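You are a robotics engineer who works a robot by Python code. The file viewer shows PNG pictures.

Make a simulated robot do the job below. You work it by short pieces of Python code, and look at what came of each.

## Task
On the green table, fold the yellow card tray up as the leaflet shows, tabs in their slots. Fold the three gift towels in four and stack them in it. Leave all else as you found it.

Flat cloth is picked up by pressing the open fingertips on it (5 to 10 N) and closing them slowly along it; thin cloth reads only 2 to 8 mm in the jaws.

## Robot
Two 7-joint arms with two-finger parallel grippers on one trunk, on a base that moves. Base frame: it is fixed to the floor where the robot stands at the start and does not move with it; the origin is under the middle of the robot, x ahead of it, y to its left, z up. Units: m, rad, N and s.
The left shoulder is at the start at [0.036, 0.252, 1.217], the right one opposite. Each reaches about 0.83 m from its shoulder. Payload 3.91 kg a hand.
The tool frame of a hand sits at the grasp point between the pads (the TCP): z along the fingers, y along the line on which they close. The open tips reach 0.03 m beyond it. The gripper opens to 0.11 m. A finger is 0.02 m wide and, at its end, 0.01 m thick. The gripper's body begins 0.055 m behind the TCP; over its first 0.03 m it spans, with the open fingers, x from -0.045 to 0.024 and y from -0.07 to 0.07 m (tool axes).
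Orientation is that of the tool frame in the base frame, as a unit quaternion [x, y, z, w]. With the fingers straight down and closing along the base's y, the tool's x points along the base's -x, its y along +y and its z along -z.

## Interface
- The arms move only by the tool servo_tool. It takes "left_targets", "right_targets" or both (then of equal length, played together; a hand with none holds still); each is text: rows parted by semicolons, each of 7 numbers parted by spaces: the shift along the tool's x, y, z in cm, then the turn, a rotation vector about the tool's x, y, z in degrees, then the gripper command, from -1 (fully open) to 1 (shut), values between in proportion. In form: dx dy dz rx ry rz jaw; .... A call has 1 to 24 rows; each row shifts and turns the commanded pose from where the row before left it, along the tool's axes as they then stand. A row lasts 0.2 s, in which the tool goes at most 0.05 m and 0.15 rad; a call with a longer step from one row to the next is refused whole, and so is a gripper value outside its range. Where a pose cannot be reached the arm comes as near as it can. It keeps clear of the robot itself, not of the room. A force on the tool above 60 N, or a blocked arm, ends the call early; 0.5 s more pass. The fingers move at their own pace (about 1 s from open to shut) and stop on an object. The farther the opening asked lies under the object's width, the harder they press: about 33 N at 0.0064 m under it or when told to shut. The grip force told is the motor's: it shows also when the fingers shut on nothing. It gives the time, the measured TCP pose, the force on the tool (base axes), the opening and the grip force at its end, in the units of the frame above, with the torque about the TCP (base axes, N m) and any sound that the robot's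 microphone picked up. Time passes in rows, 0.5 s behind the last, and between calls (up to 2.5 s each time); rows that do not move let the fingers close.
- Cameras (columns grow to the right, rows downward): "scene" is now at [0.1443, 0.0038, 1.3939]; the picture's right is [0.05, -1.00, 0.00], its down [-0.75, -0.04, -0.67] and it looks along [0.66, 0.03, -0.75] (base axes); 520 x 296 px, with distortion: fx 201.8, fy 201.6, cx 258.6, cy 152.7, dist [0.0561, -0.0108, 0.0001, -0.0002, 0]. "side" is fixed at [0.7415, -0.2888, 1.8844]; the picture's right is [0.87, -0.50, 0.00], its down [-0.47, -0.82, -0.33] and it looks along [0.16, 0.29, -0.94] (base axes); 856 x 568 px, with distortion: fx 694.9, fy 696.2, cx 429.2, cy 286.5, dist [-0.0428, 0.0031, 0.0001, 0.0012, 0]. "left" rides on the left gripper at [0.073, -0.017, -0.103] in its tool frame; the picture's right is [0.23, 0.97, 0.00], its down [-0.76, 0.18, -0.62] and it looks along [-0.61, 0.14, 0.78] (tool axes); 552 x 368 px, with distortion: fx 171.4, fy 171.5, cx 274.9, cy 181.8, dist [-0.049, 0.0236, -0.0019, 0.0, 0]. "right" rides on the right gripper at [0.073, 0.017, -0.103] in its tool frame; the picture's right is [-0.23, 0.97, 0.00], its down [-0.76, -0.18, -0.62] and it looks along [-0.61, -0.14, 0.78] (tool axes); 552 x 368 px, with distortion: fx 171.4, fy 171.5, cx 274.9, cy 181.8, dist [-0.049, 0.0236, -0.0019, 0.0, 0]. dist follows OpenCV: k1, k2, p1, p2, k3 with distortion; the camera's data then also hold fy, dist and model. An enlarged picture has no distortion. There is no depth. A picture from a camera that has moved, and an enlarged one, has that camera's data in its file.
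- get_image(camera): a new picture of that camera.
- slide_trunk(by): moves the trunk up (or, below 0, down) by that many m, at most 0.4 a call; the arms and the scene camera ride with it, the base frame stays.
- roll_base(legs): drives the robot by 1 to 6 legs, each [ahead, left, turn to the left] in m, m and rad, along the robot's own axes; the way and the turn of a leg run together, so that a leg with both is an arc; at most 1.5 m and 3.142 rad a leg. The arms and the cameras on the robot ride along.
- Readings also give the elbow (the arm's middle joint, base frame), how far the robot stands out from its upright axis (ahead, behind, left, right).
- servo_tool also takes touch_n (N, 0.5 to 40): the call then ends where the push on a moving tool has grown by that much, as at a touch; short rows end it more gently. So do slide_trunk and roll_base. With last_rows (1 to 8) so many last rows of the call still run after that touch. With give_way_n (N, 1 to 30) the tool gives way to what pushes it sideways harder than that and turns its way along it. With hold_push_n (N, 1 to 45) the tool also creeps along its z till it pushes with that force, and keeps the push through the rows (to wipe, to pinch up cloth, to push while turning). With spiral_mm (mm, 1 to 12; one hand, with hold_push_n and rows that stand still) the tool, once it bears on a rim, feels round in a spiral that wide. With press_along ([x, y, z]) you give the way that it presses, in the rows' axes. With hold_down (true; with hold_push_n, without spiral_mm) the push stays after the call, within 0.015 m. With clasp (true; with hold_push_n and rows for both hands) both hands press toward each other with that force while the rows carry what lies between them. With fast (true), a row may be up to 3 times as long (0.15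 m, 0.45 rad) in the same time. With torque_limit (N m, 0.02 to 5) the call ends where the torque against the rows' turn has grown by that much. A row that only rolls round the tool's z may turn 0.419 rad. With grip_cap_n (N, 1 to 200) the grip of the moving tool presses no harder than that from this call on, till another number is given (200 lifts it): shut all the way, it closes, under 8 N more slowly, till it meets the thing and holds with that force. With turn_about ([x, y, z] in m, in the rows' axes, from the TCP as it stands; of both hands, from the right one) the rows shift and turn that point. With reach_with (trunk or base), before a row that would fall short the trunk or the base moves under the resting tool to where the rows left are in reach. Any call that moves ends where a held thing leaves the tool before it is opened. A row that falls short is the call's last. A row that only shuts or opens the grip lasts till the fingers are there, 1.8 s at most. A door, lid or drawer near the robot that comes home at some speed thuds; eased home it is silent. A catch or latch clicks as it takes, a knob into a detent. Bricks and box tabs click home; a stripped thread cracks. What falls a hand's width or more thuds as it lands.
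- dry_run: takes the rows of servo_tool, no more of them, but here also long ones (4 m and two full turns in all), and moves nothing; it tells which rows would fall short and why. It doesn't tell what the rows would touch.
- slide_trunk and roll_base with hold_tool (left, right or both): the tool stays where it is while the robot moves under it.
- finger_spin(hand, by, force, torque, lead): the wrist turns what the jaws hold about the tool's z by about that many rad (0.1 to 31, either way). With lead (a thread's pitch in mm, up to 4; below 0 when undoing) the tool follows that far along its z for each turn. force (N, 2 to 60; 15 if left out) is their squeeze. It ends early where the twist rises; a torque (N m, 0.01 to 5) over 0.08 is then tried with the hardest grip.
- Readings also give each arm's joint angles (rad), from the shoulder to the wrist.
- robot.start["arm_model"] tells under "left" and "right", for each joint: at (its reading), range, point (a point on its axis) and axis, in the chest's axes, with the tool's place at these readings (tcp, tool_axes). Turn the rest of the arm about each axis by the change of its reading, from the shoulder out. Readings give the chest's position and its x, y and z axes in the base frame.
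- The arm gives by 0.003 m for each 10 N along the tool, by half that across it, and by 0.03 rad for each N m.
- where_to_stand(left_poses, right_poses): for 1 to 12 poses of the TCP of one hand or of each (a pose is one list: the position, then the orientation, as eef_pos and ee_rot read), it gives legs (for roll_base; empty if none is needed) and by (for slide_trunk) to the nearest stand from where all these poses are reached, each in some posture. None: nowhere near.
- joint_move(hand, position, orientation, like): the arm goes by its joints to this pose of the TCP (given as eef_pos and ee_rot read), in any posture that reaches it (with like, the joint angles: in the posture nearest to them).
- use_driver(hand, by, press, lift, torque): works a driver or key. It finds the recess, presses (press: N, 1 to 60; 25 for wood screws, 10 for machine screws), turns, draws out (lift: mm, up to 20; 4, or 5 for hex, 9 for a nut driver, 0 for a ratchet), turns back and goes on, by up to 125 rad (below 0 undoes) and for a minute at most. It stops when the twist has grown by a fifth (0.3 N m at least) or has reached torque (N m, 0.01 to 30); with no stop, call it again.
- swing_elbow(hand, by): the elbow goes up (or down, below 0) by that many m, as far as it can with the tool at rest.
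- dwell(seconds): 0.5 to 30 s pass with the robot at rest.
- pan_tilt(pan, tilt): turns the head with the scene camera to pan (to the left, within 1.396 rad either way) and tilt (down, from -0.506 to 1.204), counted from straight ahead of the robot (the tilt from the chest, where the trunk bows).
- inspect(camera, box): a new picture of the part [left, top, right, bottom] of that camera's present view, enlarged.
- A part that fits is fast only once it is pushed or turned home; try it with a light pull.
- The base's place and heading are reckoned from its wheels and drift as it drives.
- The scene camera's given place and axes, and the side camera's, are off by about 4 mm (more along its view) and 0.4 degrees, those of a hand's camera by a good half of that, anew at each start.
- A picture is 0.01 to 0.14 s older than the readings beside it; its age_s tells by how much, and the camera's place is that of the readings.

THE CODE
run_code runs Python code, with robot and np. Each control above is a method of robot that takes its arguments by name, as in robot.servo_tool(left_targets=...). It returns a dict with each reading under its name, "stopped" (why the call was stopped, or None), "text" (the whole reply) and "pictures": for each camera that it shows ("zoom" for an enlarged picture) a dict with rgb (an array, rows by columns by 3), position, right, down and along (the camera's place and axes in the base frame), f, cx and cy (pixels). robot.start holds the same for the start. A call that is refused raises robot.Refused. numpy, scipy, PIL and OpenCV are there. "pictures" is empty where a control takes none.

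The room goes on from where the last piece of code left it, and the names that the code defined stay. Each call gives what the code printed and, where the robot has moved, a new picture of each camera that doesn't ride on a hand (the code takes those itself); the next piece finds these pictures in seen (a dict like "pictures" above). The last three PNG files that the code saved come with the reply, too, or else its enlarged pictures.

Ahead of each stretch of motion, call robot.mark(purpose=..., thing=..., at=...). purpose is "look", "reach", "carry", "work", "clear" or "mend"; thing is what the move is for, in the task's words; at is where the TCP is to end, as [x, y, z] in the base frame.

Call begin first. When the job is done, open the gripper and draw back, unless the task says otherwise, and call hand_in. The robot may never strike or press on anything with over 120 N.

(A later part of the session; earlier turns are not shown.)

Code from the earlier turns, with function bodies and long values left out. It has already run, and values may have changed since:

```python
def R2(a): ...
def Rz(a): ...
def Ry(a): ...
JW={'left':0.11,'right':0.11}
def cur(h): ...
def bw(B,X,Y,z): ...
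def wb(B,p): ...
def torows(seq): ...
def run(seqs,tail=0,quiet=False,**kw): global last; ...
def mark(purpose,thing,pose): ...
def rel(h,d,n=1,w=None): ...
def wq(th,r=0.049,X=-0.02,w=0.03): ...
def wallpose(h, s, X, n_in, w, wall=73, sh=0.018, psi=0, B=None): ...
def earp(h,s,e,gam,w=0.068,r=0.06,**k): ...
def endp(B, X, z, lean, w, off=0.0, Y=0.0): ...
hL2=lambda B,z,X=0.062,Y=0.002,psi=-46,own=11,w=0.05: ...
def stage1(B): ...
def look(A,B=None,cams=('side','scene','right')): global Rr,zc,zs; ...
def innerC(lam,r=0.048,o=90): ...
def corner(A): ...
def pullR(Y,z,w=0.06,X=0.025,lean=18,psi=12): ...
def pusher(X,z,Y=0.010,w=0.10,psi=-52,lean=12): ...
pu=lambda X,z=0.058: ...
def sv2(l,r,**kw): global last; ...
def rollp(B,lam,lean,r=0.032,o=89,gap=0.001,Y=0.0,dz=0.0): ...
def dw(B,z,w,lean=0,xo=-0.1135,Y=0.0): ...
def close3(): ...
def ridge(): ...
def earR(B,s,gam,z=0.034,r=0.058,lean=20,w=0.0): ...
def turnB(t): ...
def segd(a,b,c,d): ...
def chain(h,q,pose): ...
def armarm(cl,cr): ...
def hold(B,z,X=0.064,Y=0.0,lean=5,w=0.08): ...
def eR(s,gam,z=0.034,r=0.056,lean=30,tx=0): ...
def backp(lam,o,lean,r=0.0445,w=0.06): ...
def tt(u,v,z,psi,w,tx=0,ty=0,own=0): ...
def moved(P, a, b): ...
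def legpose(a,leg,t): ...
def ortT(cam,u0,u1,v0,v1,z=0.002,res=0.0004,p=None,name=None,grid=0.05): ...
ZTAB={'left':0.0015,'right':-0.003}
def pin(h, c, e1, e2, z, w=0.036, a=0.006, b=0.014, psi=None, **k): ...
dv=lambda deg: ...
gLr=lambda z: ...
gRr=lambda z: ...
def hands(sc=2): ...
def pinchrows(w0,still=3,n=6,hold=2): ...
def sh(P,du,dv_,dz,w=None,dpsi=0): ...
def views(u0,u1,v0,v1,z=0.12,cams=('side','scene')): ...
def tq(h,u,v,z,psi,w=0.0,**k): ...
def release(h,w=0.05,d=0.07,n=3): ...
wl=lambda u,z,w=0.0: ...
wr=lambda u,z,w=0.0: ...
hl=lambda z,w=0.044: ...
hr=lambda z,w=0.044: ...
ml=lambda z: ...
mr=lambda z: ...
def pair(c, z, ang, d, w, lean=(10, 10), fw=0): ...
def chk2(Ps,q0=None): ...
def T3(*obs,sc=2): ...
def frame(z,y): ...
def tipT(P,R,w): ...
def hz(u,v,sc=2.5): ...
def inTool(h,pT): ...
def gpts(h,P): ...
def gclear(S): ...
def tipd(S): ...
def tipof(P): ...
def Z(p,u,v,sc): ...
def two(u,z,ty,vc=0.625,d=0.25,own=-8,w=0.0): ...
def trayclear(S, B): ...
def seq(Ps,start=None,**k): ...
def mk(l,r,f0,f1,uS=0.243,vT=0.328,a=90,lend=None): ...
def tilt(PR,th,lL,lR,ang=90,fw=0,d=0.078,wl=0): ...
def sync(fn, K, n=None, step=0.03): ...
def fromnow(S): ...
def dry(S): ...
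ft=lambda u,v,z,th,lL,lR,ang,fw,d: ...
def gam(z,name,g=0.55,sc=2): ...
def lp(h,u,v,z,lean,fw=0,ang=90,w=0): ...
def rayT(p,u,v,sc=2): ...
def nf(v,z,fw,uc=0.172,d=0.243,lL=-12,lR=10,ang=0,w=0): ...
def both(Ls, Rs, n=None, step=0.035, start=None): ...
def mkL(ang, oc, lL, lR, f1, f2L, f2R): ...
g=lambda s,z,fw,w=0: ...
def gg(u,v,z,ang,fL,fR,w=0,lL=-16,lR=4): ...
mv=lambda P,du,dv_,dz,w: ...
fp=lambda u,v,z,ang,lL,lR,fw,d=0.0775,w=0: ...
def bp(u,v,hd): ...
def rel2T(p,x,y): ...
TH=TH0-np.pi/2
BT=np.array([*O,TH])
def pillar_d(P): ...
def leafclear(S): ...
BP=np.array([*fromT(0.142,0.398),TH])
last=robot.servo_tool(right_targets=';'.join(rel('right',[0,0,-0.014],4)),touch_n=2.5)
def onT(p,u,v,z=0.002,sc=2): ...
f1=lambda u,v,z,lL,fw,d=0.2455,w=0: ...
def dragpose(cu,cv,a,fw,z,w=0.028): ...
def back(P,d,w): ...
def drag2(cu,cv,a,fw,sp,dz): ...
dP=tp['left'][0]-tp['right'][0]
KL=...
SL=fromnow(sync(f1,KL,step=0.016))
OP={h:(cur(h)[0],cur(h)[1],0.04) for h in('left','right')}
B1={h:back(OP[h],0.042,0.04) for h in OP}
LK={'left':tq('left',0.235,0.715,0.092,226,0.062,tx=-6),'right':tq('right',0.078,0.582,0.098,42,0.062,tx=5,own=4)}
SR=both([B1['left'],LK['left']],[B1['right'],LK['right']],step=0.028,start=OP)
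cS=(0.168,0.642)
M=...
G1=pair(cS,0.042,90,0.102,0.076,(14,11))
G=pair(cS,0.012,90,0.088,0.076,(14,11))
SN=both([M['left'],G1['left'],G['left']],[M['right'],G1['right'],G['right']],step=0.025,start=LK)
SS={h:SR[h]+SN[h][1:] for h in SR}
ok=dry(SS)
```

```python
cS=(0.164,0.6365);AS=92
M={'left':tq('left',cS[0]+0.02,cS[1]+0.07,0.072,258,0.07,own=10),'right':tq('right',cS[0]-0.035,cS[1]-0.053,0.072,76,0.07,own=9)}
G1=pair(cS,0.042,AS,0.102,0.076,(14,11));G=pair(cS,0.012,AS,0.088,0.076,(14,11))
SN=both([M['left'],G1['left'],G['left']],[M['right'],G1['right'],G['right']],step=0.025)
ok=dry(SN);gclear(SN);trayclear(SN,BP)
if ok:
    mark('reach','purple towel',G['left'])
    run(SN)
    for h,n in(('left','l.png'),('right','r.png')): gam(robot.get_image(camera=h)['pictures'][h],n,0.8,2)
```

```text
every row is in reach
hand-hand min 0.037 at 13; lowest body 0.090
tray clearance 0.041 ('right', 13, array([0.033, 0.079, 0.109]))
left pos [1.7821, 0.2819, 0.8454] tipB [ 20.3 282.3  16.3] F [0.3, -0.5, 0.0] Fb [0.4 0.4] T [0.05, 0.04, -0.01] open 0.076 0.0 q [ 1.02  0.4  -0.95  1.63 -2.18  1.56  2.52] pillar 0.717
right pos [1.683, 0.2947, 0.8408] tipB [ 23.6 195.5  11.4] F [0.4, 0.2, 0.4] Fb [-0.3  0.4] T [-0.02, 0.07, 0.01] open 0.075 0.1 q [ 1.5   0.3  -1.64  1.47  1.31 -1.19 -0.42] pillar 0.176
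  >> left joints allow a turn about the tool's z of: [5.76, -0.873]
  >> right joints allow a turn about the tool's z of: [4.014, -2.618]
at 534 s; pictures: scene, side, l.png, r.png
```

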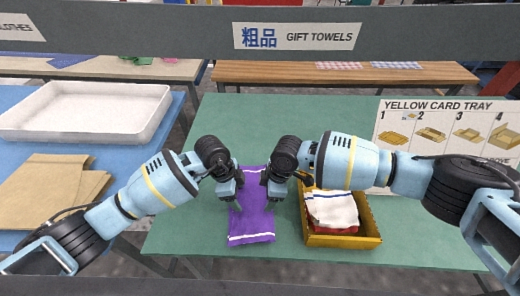

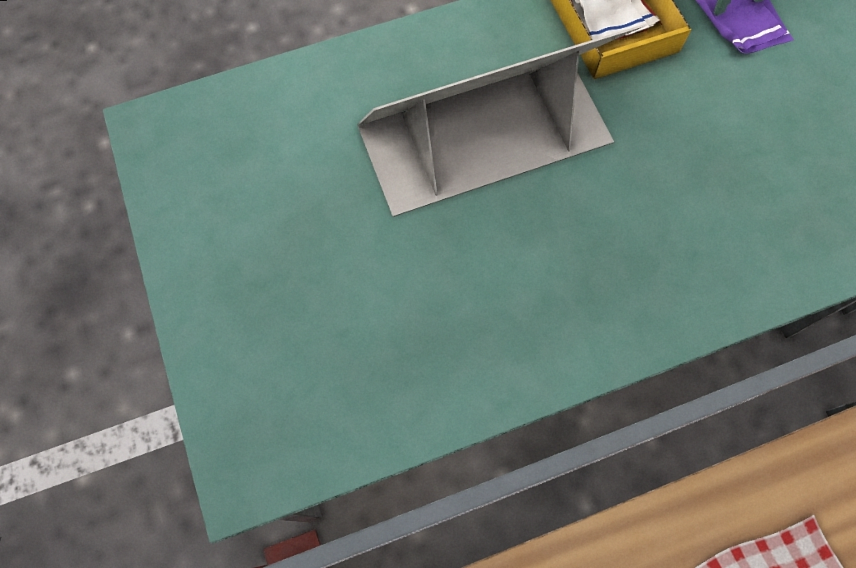

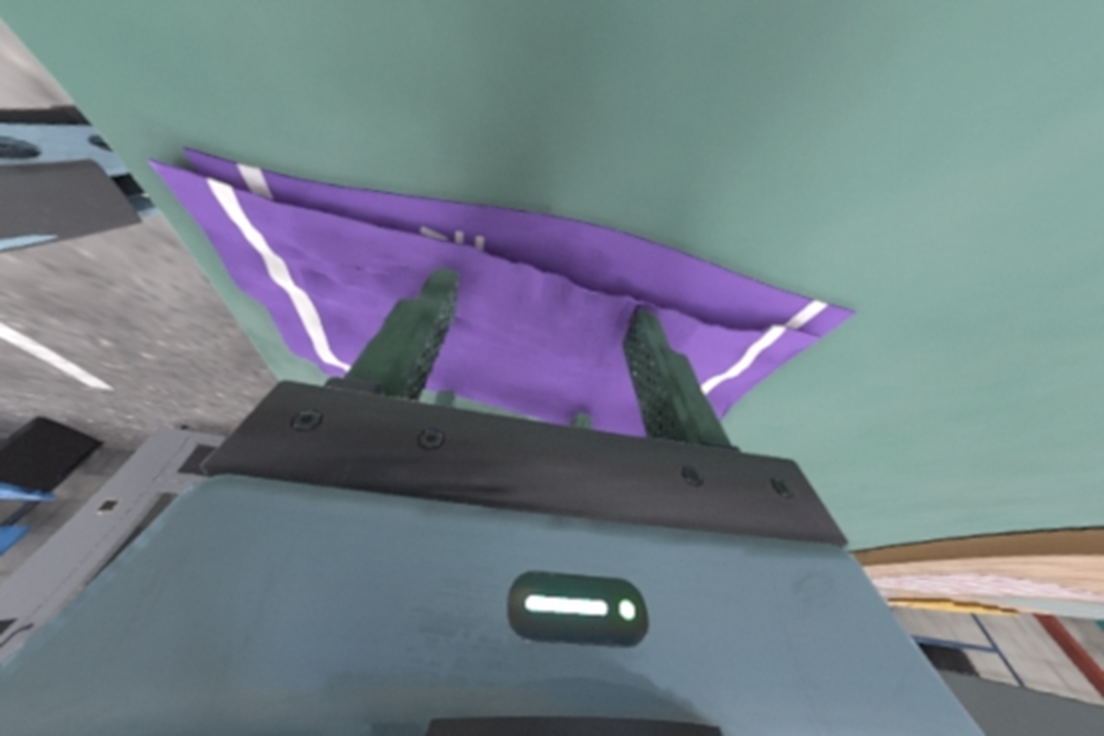

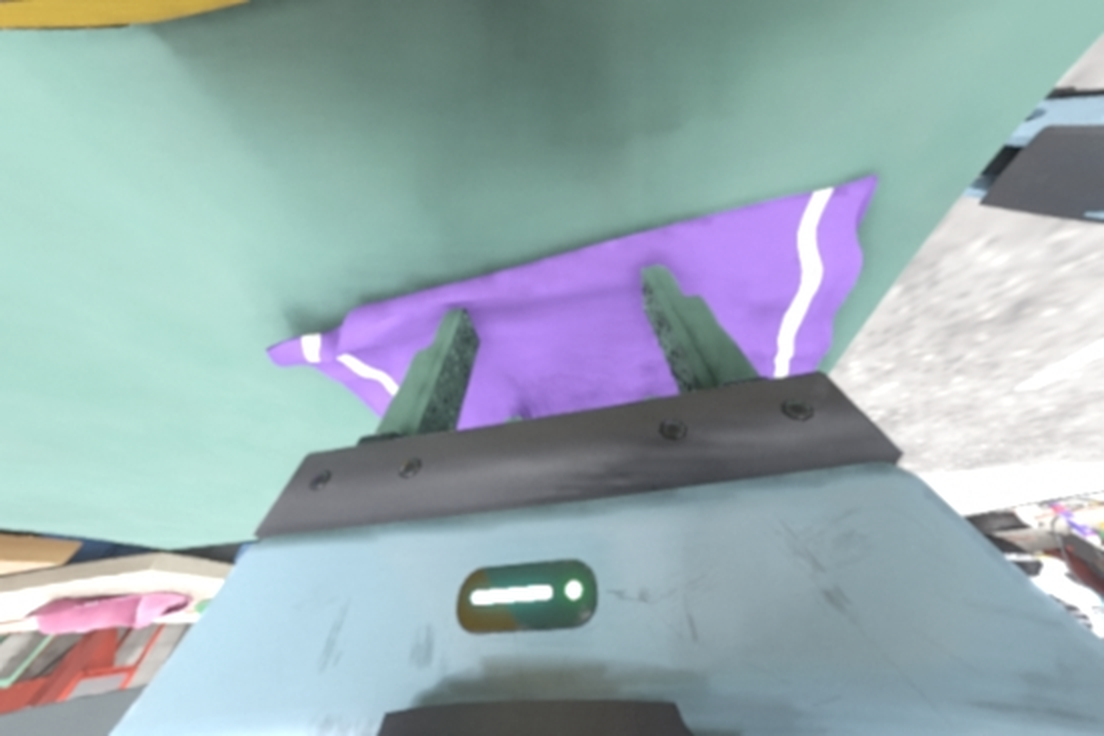

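```python
G=pair((0.164,0.634),0.009,AS,0.0815,0.076,(15,12))
S=both([G['left']],[G['right']],n=1);gclear(S);print([wb(BT,G[h][0]+G[h][1][:,2]*0.03).round(4) for h in('left','right')])
mark('work','purple towel',G['left'])
rows=pinchrows(0.076,5,10,3);sv2(torows(S['left'])+rows,torows(S['right'])+rows,hold_push_n=7);JW['left']=JW['right']=0
for h,n in(('left','l.png'),('right','r.png')): gam(robot.get_image(camera=h)['pictures'][h],n,0.8,2)
zl=robot.inspect(camera='left',box=[215,100,335,210])['pictures']['zoom'];gam(zl,'c.png',0.7,2)
tp={h:wb(BT,cur(h)[0]+cur(h)[1][:,2]*0.03) for h in('left','right')};print(tp)
```

```text
hand-hand min 0.034 at 1; lowest body 0.086
[array([0.1626, 0.6747, 0.0131]), array([0.1654, 0.5933, 0.0081])]
left pos [1.7742, 0.2837, 0.8349] tipB [ 20.2 273.7   5.9] F [-0.1, -0.2, 6.7] Fb [ 0.2 -0.1] T [0.07, 0.07, -0.02] open 0.0114 33.0 q [ 1.    0.38 -0.96  1.61 -2.21  1.52  2.52] pillar 0.713
right pos [1.6846, 0.2952, 0.8292] tipB [ 22.7 197.5  -0.1] F [1.0, 0.4, 8.8] Fb [-0.6  0.9] T [-0.06, -0.02, 0.01] open 0.0037 33.3 q [ 1.47  0.29 -1.63  1.44  1.3  -1.16 -0.43] pillar 0.177
  >> left_mean force: [0.65, 0.27, 6.53]
  >> right_mean force: [0.19, 0.18, 6.31]
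  >> left joints allow a turn about the tool's z of: [5.76, -0.873]
  >> right joints allow a turn about the tool's z of: [4.014, -2.443]
{'left': array([0.1622, 0.6717, 0.0059]), 'right': array([ 0.1647,  0.5955, -0.0001])}
at 541 s; pictures: scene, side, l.png, r.png, c.png
```

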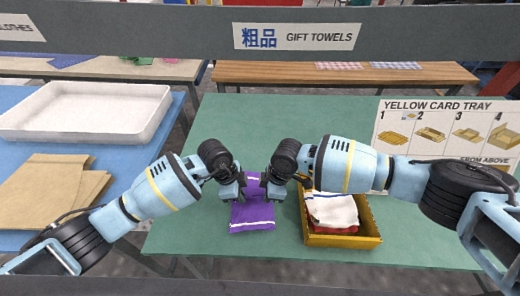

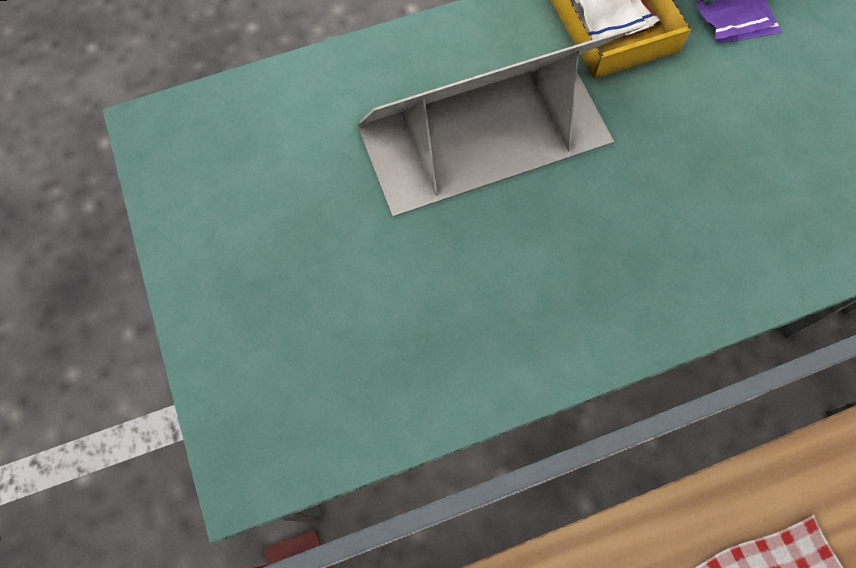

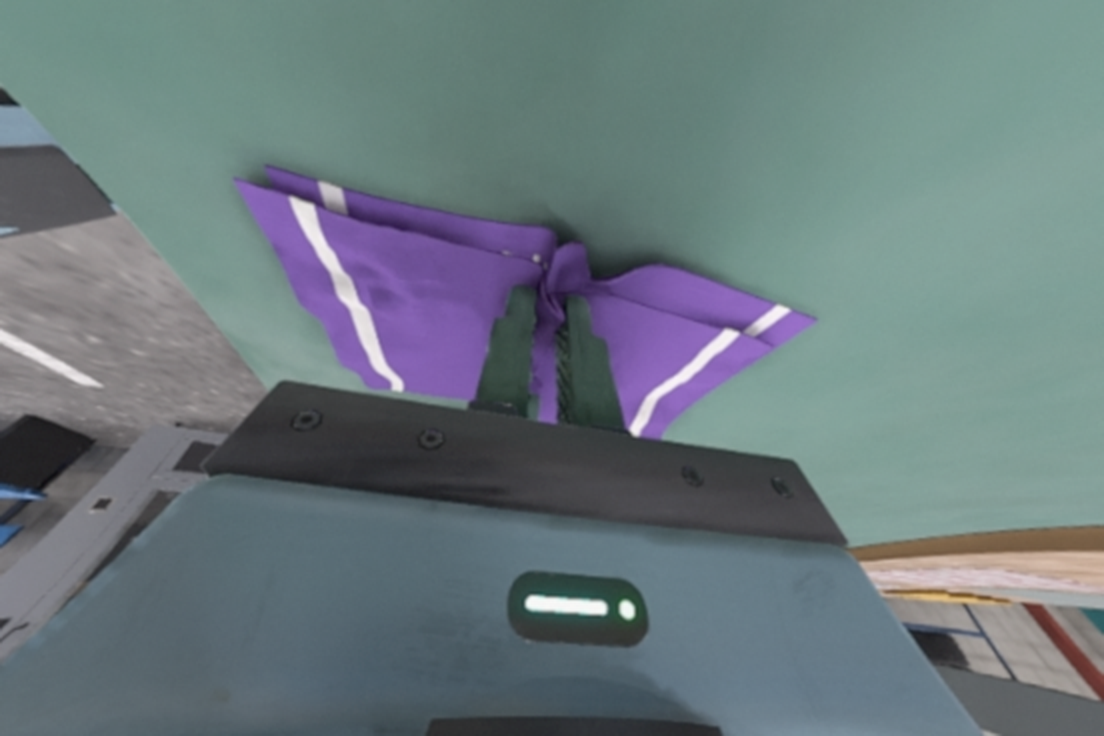

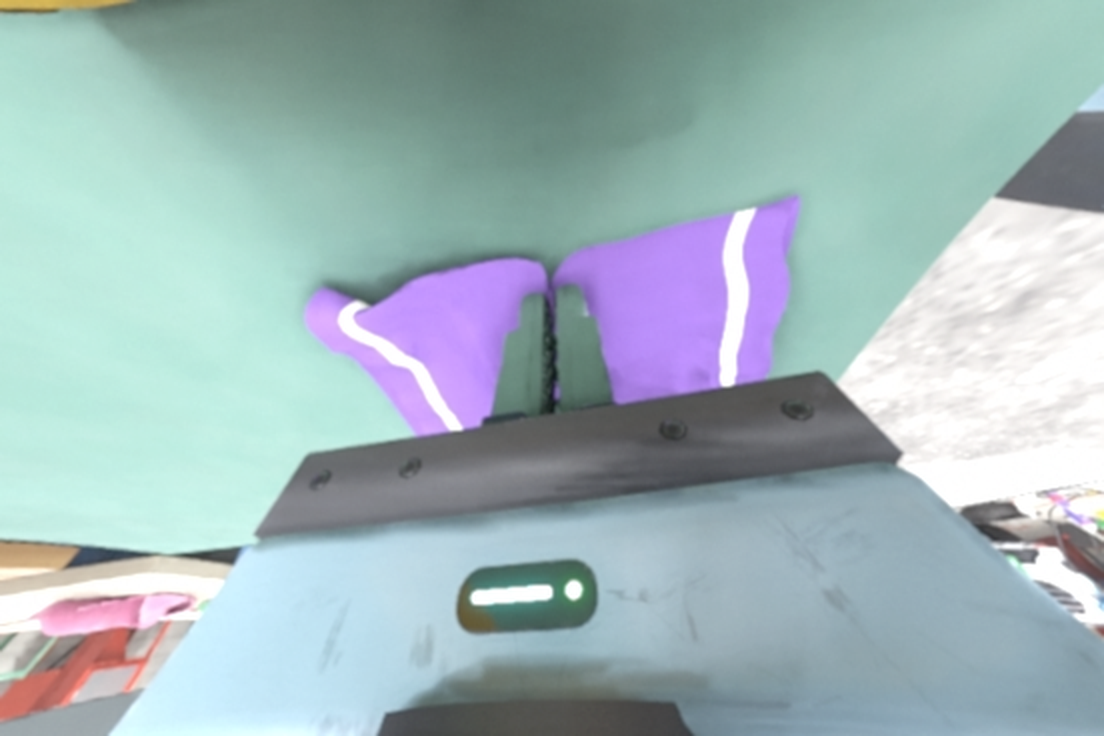

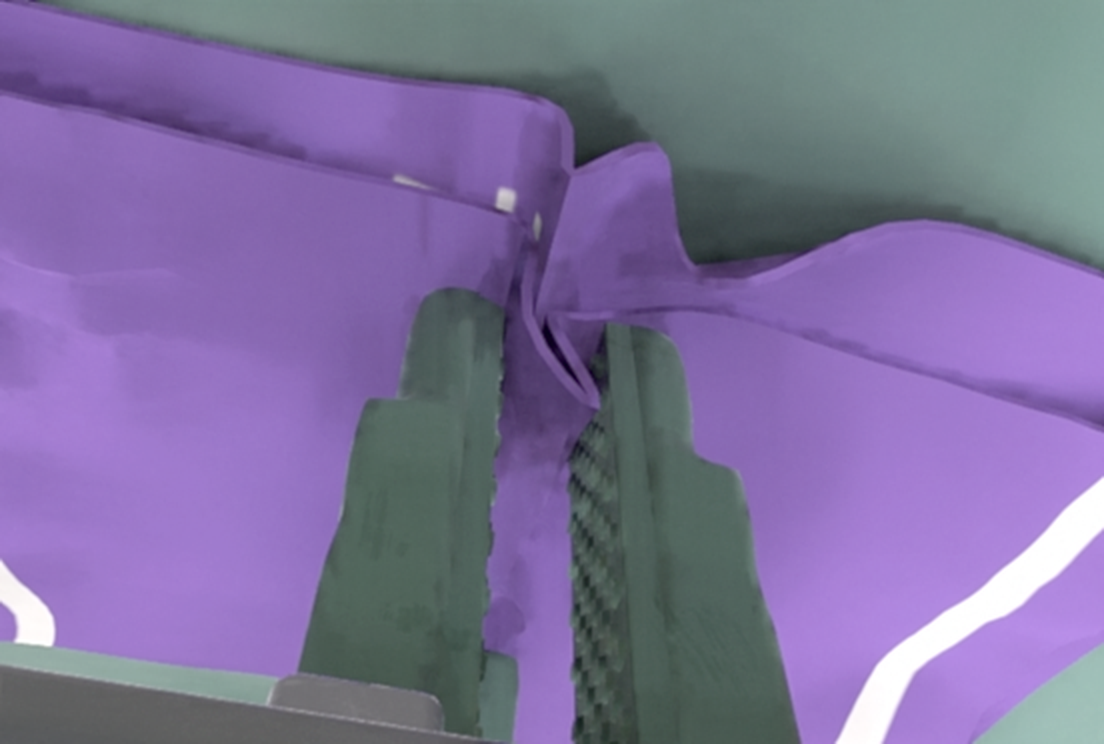

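```python
ev_=np.r_[R2(TH)@dv(92),0]
rl=rel('left',ev_*0.0012+[0,0,0.005],1)+rel('left',ev_*0.0006+[0,0,0.005],1)+rel('left',(0,0,0),3)
rr=rel('right',-ev_*0.0006+[0,0,0.005],1)+rel('right',[0,0,0.005],1)+rel('right',(0,0,0),3)
sv2(rl,rr)
gam(robot.get_image(camera='left')['pictures']['left'],'l.png',0.8,2)
zl=robot.inspect(camera='left',box=[215,100,335,210])['pictures']['zoom'];gam(zl,'c.png',0.7,2)
zs=robot.inspect(camera='scene',box=[215,165,295,240])['pictures']['zoom'];gam(zs,'a.png',0.7,2)
```

```text
left pos [1.777, 0.283, 0.8422] tipB [ 20.4 276.7  13.2] F [-0.2, -0.4, -0.1] Fb [ 0.4 -0.1] T [0.05, 0.03, 0.0] open 0.0106 31.6 q [ 1.01  0.39 -0.95  1.63 -2.2   1.54  2.53] pillar 0.715
right pos [1.6836, 0.2945, 0.8363] tipB [ 23.5 196.5   6.9] F [0.3, 0.3, -0.3] Fb [-0.3  0.2] T [-0.05, -0.02, -0.01] open 0.0037 32.8 q [ 1.48  0.3  -1.62  1.46  1.3  -1.18 -0.42] pillar 0.177
  >> left_mean force: [-0.11, -0.47, -0.1]
  >> right_mean force: [0.27, 0.33, -0.1]
  >> left joints allow a turn about the tool's z of: [5.76, -0.873]
  >> right joints allow a turn about the tool's z of: [4.014, -2.618]
at 542 s; pictures: scene, side, l.png, c.png, a.png
```

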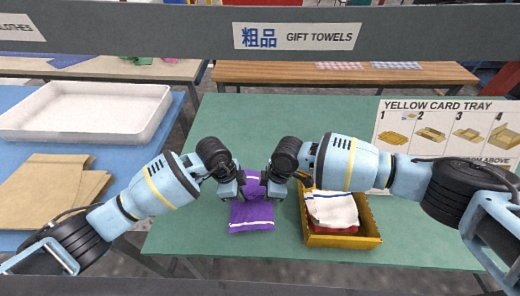

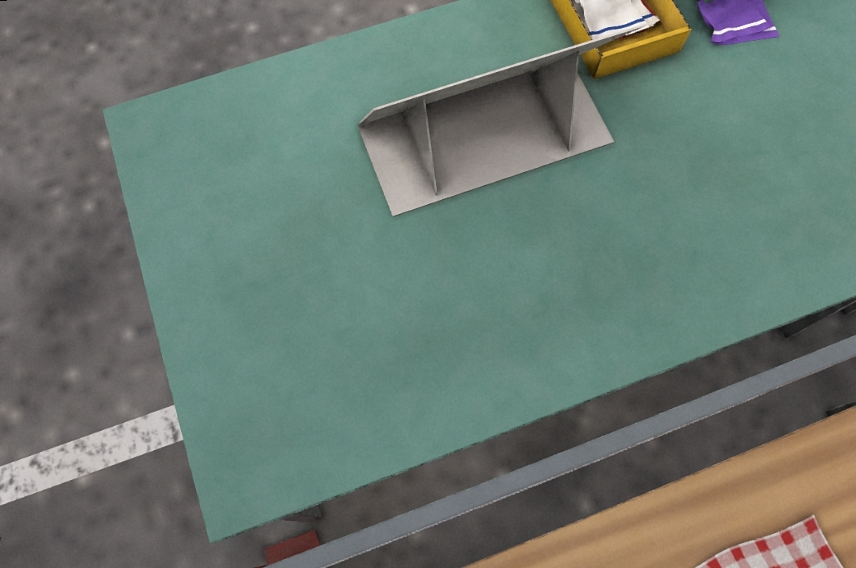

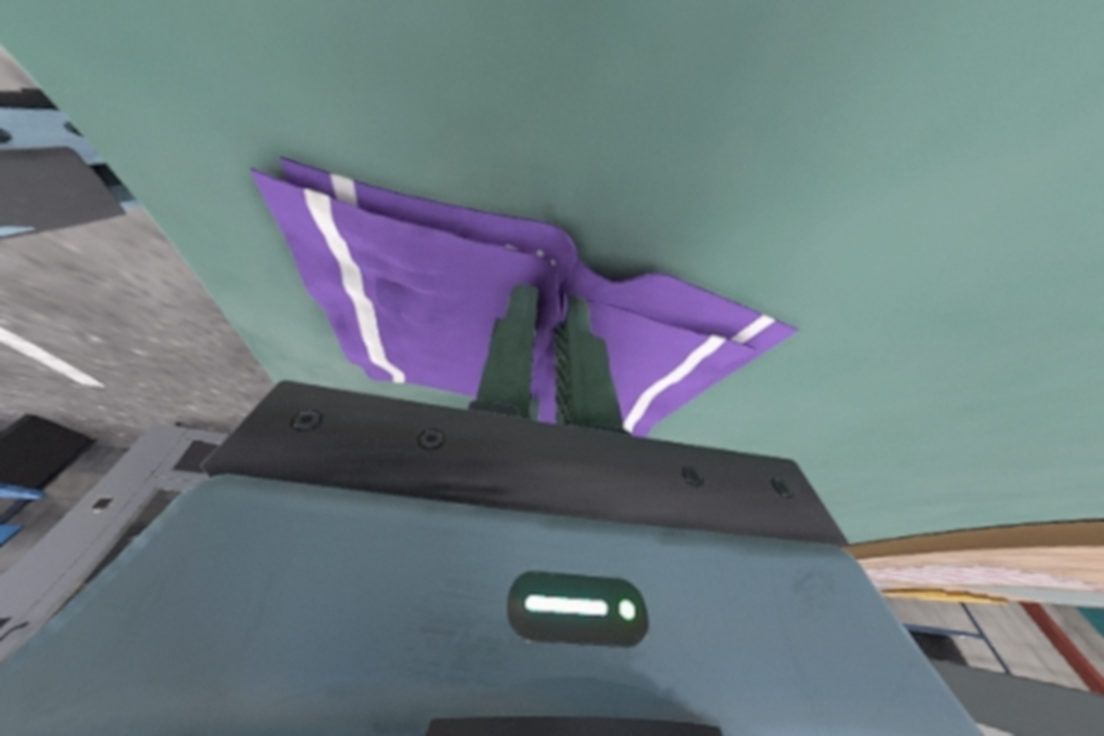

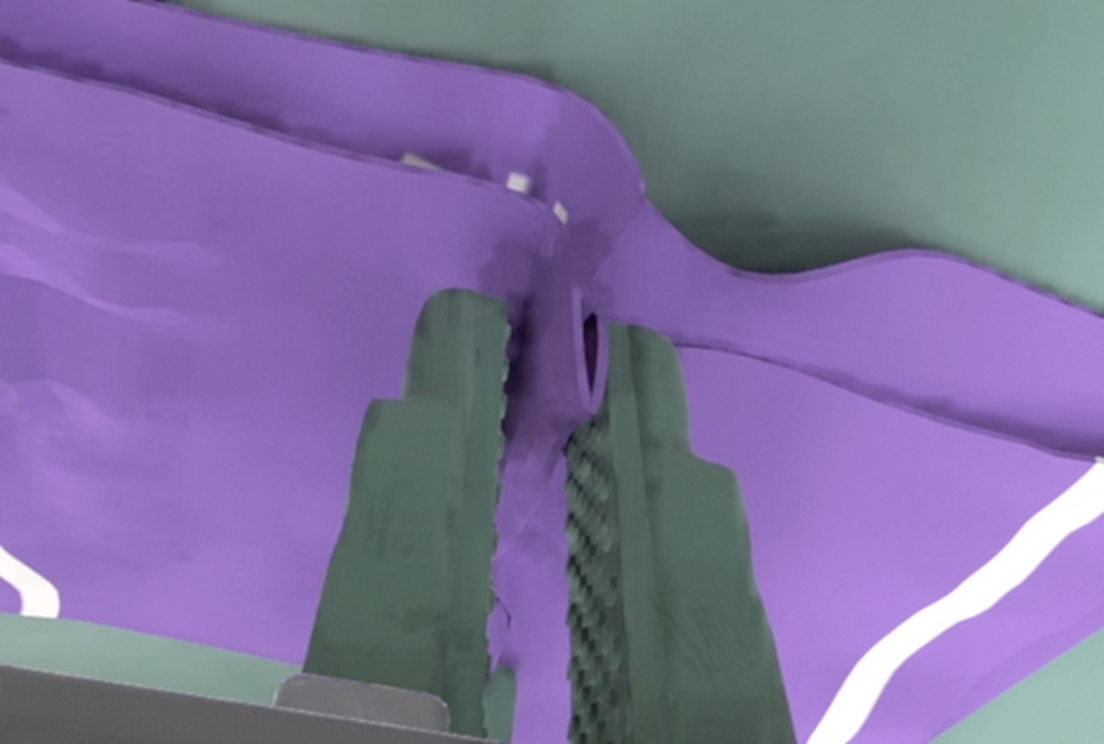

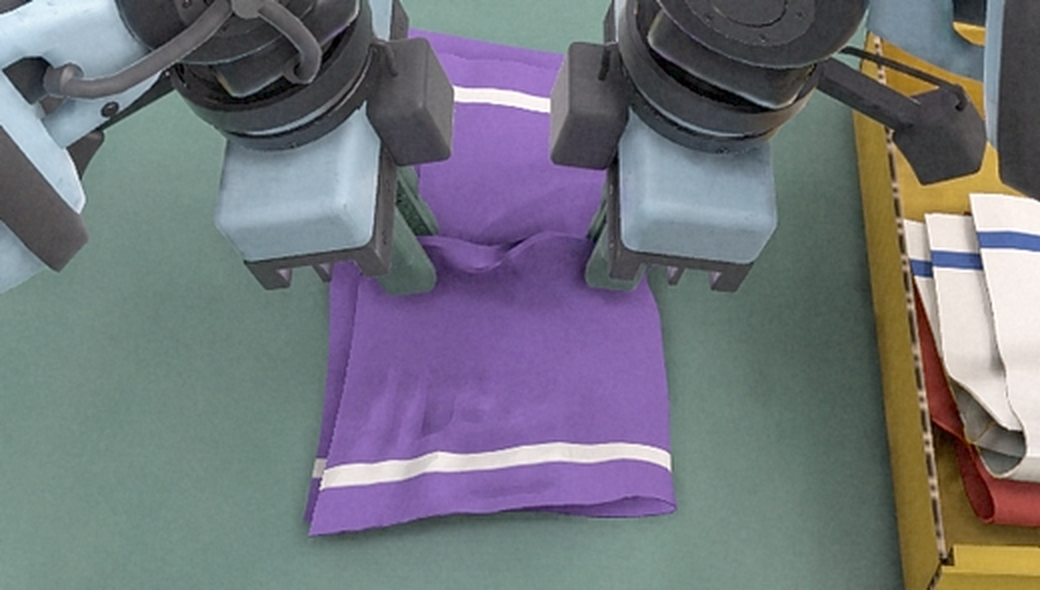

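```python
pl0=robot.get_image(camera='left')['pictures']['left']
print('before',onT(pl0,281,157),onT(pl0,251,169,0.005),onT(pl0,797,328),onT(pl0,755,348,0.005))
rl=rel('left',ev_*0.003,2)+rel('left',(0,0,0),3)
rr=rel('right',-ev_*0.0015,2)+rel('right',(0,0,0),3)
sv2(rl,rr)
gam(robot.get_image(camera='left')['pictures']['left'],'l.png',0.8,2)
zl=robot.inspect(camera='left',box=[215,100,335,210])['pictures']['zoom'];gam(zl,'c.png',0.7,2)
zs=robot.inspect(camera='scene',box=[215,165,295,240])['pictures']['zoom'];gam(zs,'a.png',0.7,2)
```

```text
before [0.0572 0.7061 0.002 ] [0.0474 0.7005 0.005 ] [0.2832 0.6908 0.002 ] [0.2714 0.6744 0.005 ]
left pos [1.7792, 0.2825, 0.8416] tipB [ 20.5 279.   12.6] F [-0.2, -0.3, -0.3] Fb [ 0.3 -0.1] T [0.04, 0.07, 0.01] open 0.0106 31.3 q [ 1.    0.4  -0.95  1.63 -2.2   1.54  2.52] pillar 0.717
right pos [1.6828, 0.2945, 0.8353] tipB [ 23.6 195.8   5.9] F [0.5, 0.5, 0.0] Fb [-0.6  0.4] T [-0.07, -0.03, -0.01] open 0.0037 32.8 q [ 1.48  0.3  -1.62  1.46  1.3  -1.18 -0.43] pillar 0.177
  >> left_mean force: [-0.25, -0.26, -0.26]
  >> right_mean force: [0.58, 0.37, -0.02]
  >> left joints allow a turn about the tool's z of: [5.76, -0.873]
  >> right joints allow a turn about the tool's z of: [4.014, -2.618]
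at 543 s; pictures: scene, side, l.png, c.png, a.png
```

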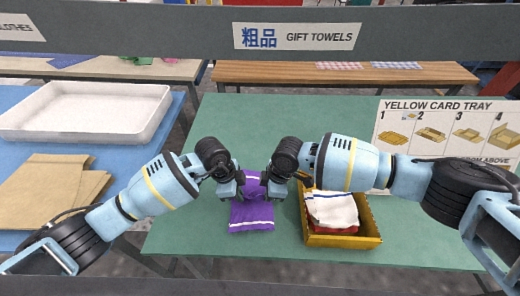

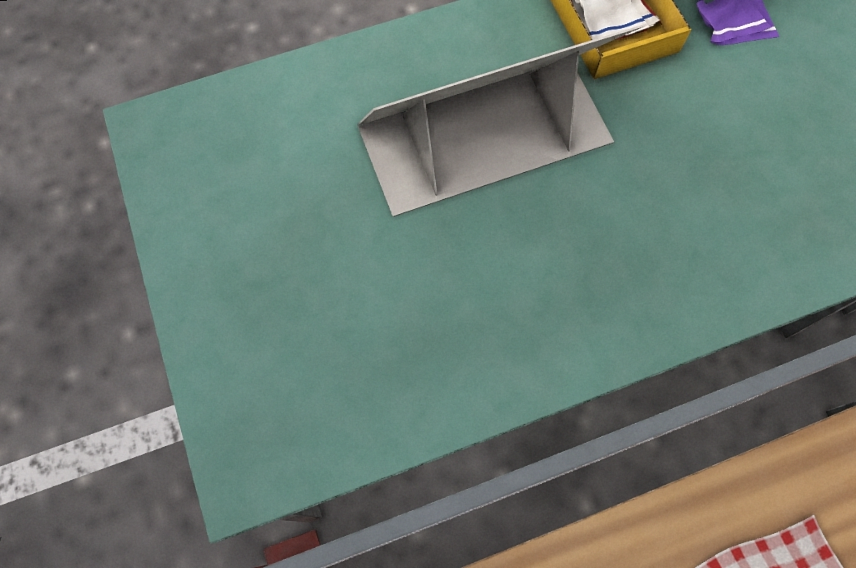

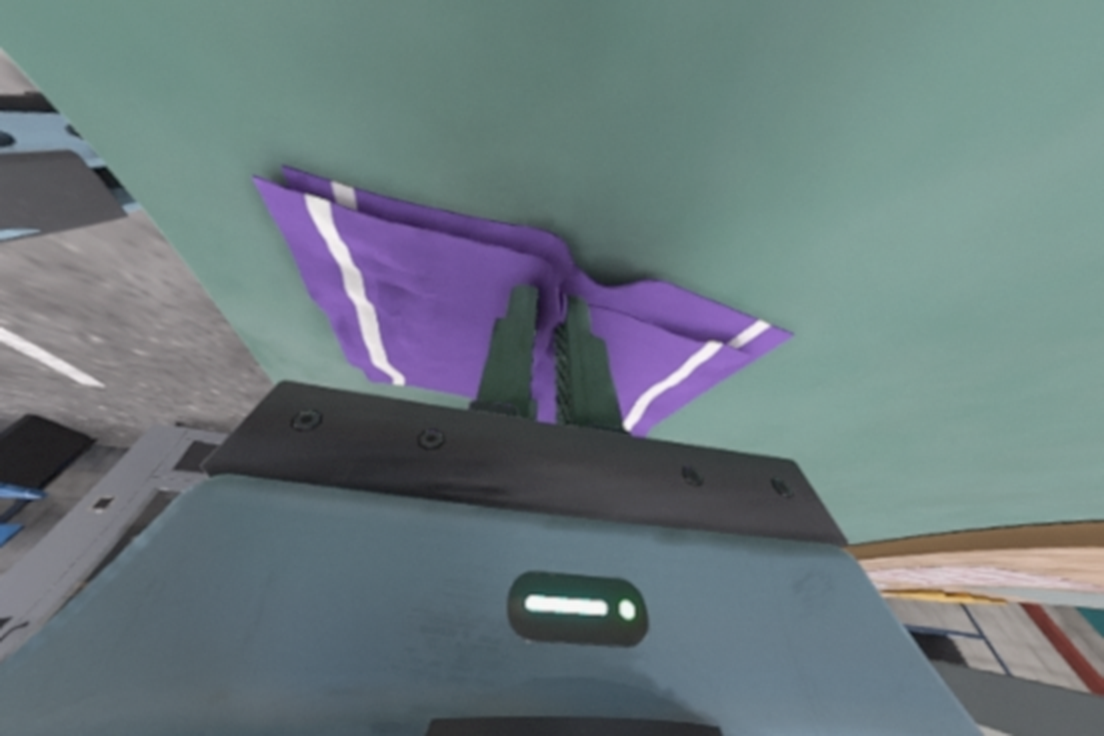

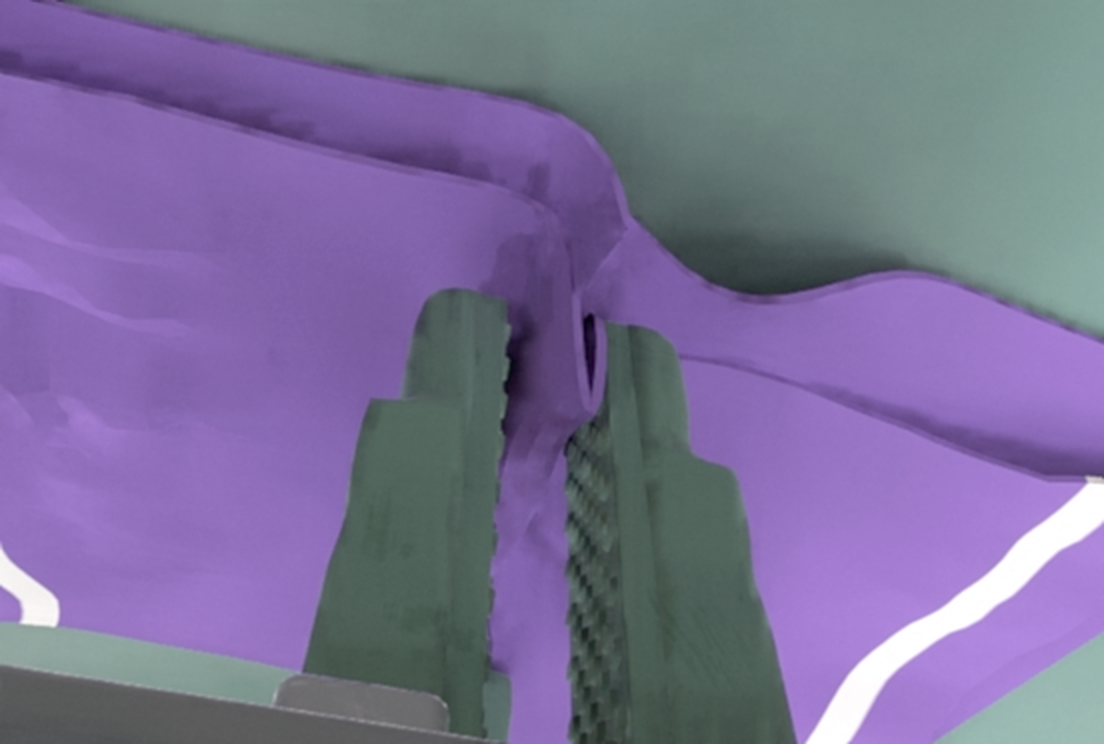

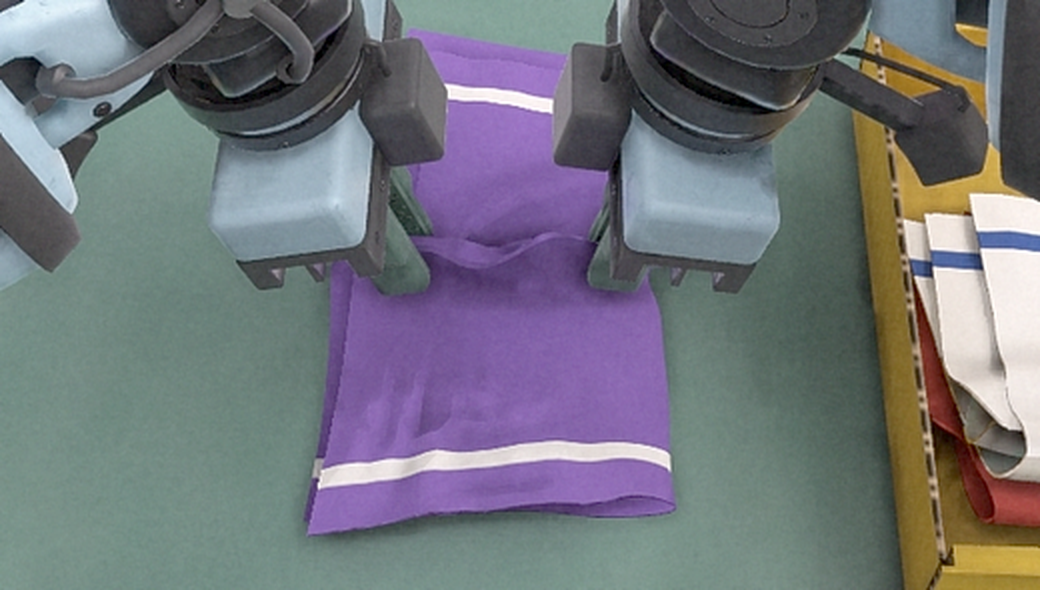

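```python
def tipc(P): return wb(BT,P[0]+P[1][:,2]*0.03)
LN=40
def lpose(u,vcorner,zc,lean,w,ang=92):   # by the lowest (outer) corner of the fingertips
    return lp('left',u,vcorner-0.01*np.cos(np.radians(lean)),zc+ZTAB['left']+0.01*np.sin(np.radians(lean)),lean,0,ang,w)
L0=cur('left');L1=(L0[0],L0[1],0.03)
L2=lpose(0.1635,0.692,0.016,22,0.052);L3=lpose(0.165,0.695,0.012,LN,0.06)
Rn=sh(cur('right'),0,0,0.012,0.0)
R0=(cur('right')[0],cur('right')[1],0.0)
SQ=both([L2,L3],[sh(R0,0,0,0.005),Rn],step=0.022,start={'left':L1,'right':R0})
print(len(SQ['left']),tipc(L0),tipc(L3));dry(SQ);gclear(SQ)
# the later carry, as a rigid pair
def rigid(P0,c_from):
    def f(u,v,z,yaw,fw):
        Rm=Rz(np.degrees(TH)+yaw)@Ry(fw)@Rz(-np.degrees(TH)-2);c1=bw(BT,u,v,z)
        return {h:(c1+Rm@(P0[h][0]-c_from),Rm@P0[h][1],0.0) for h in P0}
    return f
Pg={'left':lpose(0.165,0.685,0.002,LN,0),'right':Rn};cg=(Pg['left'][0]+Pg['left'][1][:,2]*0.03+Pg['right'][0]+Pg['right'][1][:,2]*0.03)/2
f=rigid(Pg,cg);c_=wb(BT,cg);print(c_)
K=[(*c_,2,0),(c_[0],c_[1],0.09,2,0),(0.18,0.63,0.14,1,-3),(0.22,0.56,0.185,0,-10),(0.265,0.45,0.19,0,-20),(0.29,0.394,0.17,0,-29),(0.295,0.394,0.145,0,-31),(0.27,0.394,0.128,0,-31),(0.22,0.394,0.112,0,-29),(0.17,0.394,0.092,0,-28),(0.112,0.394,0.06,0,-26)]
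ST=sync(f,K,step=0.03);SS={h:SQ[h]+ST[h] for h in SQ};dry(SS);gclear(ST);trayclear(ST,BP);leafclear(ST)
q={h:np.array(last[h+'_joint angles']) for h in SS}
for i in list(range(0,len(SS['left']),2))+[-1]:
    q=chk2([{h:SS[h][i] for h in SS}],q);print('     elbow',wb(BT,chain('left',q['left'],SS['left'][i])[2][1]).round(3))
```

```text
8 [0.1625 0.677  0.0126] [0.165  0.6873 0.0199]
every row is in reach
hand-hand min 0.035 at 0; lowest body 0.049
[0.1653 0.6355 0.0139]
every row is in reach
hand-hand min 0.066 at 18; lowest body 0.039
tray clearance 0.016 ('left', 22, array([-0.052,  0.078,  0.08 ]))
leaflet clearance 0.030
err 0.0000 0.0000 ext 0.483 0.517 armarm 0.130 pillar 0.155 [ 1.01  0.4  -0.95  1.63 -2.2   1.54  2.52] [ 1.48  0.3  -1.62  1.46  1.3  -1.18 -0.43]
     elbow [-0.046  0.961  0.19 ]
err 0.0000 0.0000 ext 0.477 0.515 armarm 0.147 pillar 0.154 [ 0.96  0.45 -0.88  1.66 -2.11  1.47  2.46] [ 1.48  0.3  -1.62  1.47  1.31 -1.19 -0.42]
     elbow [-0.059  0.979  0.187]
err 0.0000 0.0000 ext 0.478 0.514 armarm 0.161 pillar 0.154 [ 0.91  0.49 -0.82  1.65 -2.02  1.38  2.37] [ 1.49  0.31 -1.62  1.48  1.31 -1.19 -0.42]
     elbow [-0.074  0.991  0.181]
err 0.0000 0.0000 ext 0.482 0.513 armarm 0.174 pillar 0.154 [ 0.85  0.51 -0.76  1.63 -1.93  1.29  2.27] [ 1.49  0.31 -1.62  1.48  1.31 -1.2  -0.42]
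     elbow [-0.088  0.999  0.175]
err 0.0000 0.0000 ext 0.491 0.513 armarm 0.171 pillar 0.154 [ 0.82  0.49 -0.75  1.59 -1.89  1.24  2.21] [ 1.49  0.31 -1.62  1.48  1.31 -1.2  -0.42]
     elbow [-0.094  0.993  0.167]
err 0.0001 0.0000 ext 0.465 0.495 armarm 0.171 pillar 0.155 [ 0.88  0.52 -0.72  1.71 -1.87  1.33  2.33] [ 1.58  0.33 -1.57  1.57  1.38 -1.29 -0.37]
     elbow [-0.082  1.002  0.182]
err 0.0000 0.0000 ext 0.452 0.483 armarm 0.171 pillar 0.167 [ 0.97  0.52 -0.69  1.77 -1.84  1.41  2.4 ] [ 1.66  0.36 -1.52  1.63  1.42 -1.35 -0.33]
     elbow [-0.061  1.002  0.199]
err 0.0000 0.0000 ext 0.461 0.474 armarm 0.171 pillar 0.174 [ 1.08  0.44 -0.71  1.73 -1.88  1.43  2.42] [ 1.73  0.43 -1.49  1.67  1.42 -1.38 -0.36]
     elbow [-0.031  0.978  0.215]
err 0.0000 0.0000 ext 0.481 0.465 armarm 0.171 pillar 0.174 [ 1.16  0.32 -0.77  1.64 -1.97  1.39  2.42] [ 1.75  0.56 -1.47  1.71  1.4  -1.36 -0.44]
     elbow [-0.006  0.938  0.226]
err 0.0000 0.0000 ext 0.506 0.460 armarm 0.171 pillar 0.164 [ 1.22  0.19 -0.82  1.52 -2.07  1.32  2.41] [ 1.75  0.68 -1.46  1.73  1.36 -1.3  -0.54]
     elbow [0.01  0.895 0.235]
err 0.0001 0.0000 ext 0.533 0.458 armarm 0.171 pillar 0.146 [ 1.27  0.06 -0.88  1.37 -2.17  1.21  2.38] [ 1.73  0.81 -1.46  1.74  1.32 -1.22 -0.65]
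     elbow [0.02  0.85  0.246]
err 0.0001 0.0001 ext 0.561 0.457 armarm 0.171 pillar 0.107 [ 1.28 -0.06 -0.94  1.21 -2.3   1.04  2.32] [ 1.67  0.92 -1.46  1.75  1.21 -1.06 -0.74]
     elbow [0.018 0.809 0.25 ]
err 0.0000 0.0000 ext 0.553 0.441 armarm 0.171 pillar 0.075 [ 1.18 -0.03 -0.98  1.26 -2.39  0.95  2.33] [ 1.58  0.96 -1.5   1.82  1.06 -0.95 -0.65]
     elbow [0.001 0.818 0.222]
err 0.0001 0.0000 ext 0.517 0.398 armarm 0.171 pillar 0.107 [ 1.08  0.02 -1.02  1.46 -2.48  1.01  2.47] [ 1.53  1.05 -1.52  1.99  0.98 -0.97 -0.54]
     elbow [-0.02   0.835  0.193]
err 0.0000 0.0000 ext 0.486 0.358 armarm 0.171 pillar 0.150 [ 0.97  0.06 -1.07  1.62 -2.59  1.05  2.57] [ 1.46  1.13 -1.55  2.15  0.87 -0.97 -0.43]
     elbow [-0.046  0.847  0.167]
err 0.0000 0.0000 ext 0.464 0.329 armarm 0.171 pillar 0.193 [ 0.86  0.09 -1.12  1.72 -2.69  1.06  2.64] [ 1.37  1.19 -1.6   2.26  0.74 -0.96 -0.33]
     elbow [-0.076  0.856  0.144]
err 0.0000 0.0000 ext 0.464 0.329 armarm 0.171 pillar 0.193 [ 0.86  0.09 -1.12  1.72 -2.69  1.06  2.64] [ 1.37  1.19 -1.6   2.26  0.74 -0.96 -0.33]
     elbow [-0.076  0.856  0.144]
at 543 s; pictures: scene, side
```

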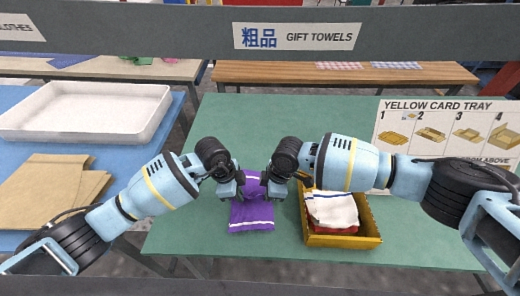

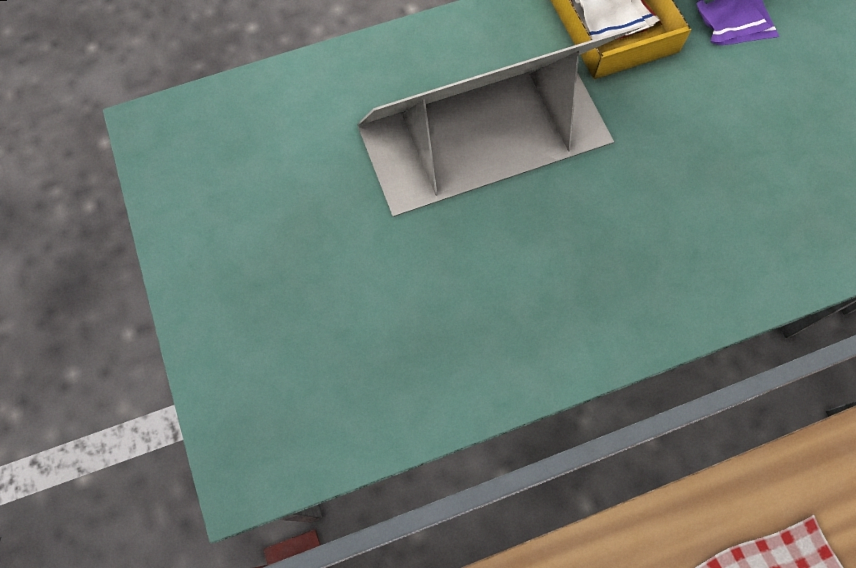

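```python
LN=34
L2=lpose(0.1635,0.690,0.015,21,0.052);L3=lpose(0.166,0.692,0.012,LN,0.06)
SQ=both([L2,L3],[sh(R0,0,0,0.005),Rn],step=0.02,start={'left':L1,'right':R0})
mark('mend','purple towel',L3)
run({'left':[L0,L1]+SQ['left'][1:],'right':[R0,R0]+SQ['right'][1:]})
pl0=robot.get_image(camera='left')['pictures']['left'];gam(pl0,'l.png',0.8,2)
zl=robot.inspect(camera='left',box=[195,100,355,220])['pictures']['zoom'];gam(zl,'c.png',0.7,2)
zs=robot.inspect(camera='scene',box=[215,165,295,240])['pictures']['zoom'];gam(zs,'a.png',0.7,2)
```

```text
left pos [1.7953, 0.2765, 0.8439] tipB [ 24.  286.7  19.1] F [0.4, -0.3, -0.2] Fb [0.2 0.4] T [0.03, 0.08, -0.02] open 0.0596 0.0 q [ 0.87  0.5  -0.78  1.63 -1.96  1.32  2.3 ] pillar 0.761
right pos [1.682, 0.295, 0.8472] tipB [ 23.2 194.9  17.8] F [0.2, 0.0, -0.2] Fb [-0.   0.2] T [-0.03, 0.02, 0.0] open 0.0037 33.1 q [ 1.49  0.31 -1.61  1.48  1.31 -1.2  -0.42] pillar 0.177
  >> left joints allow a turn about the tool's z of: [5.411, -1.222]
  >> right joints allow a turn about the tool's z of: [4.014, -2.618]
at 545 s; pictures: scene, side, l.png, c.png, a.png
```

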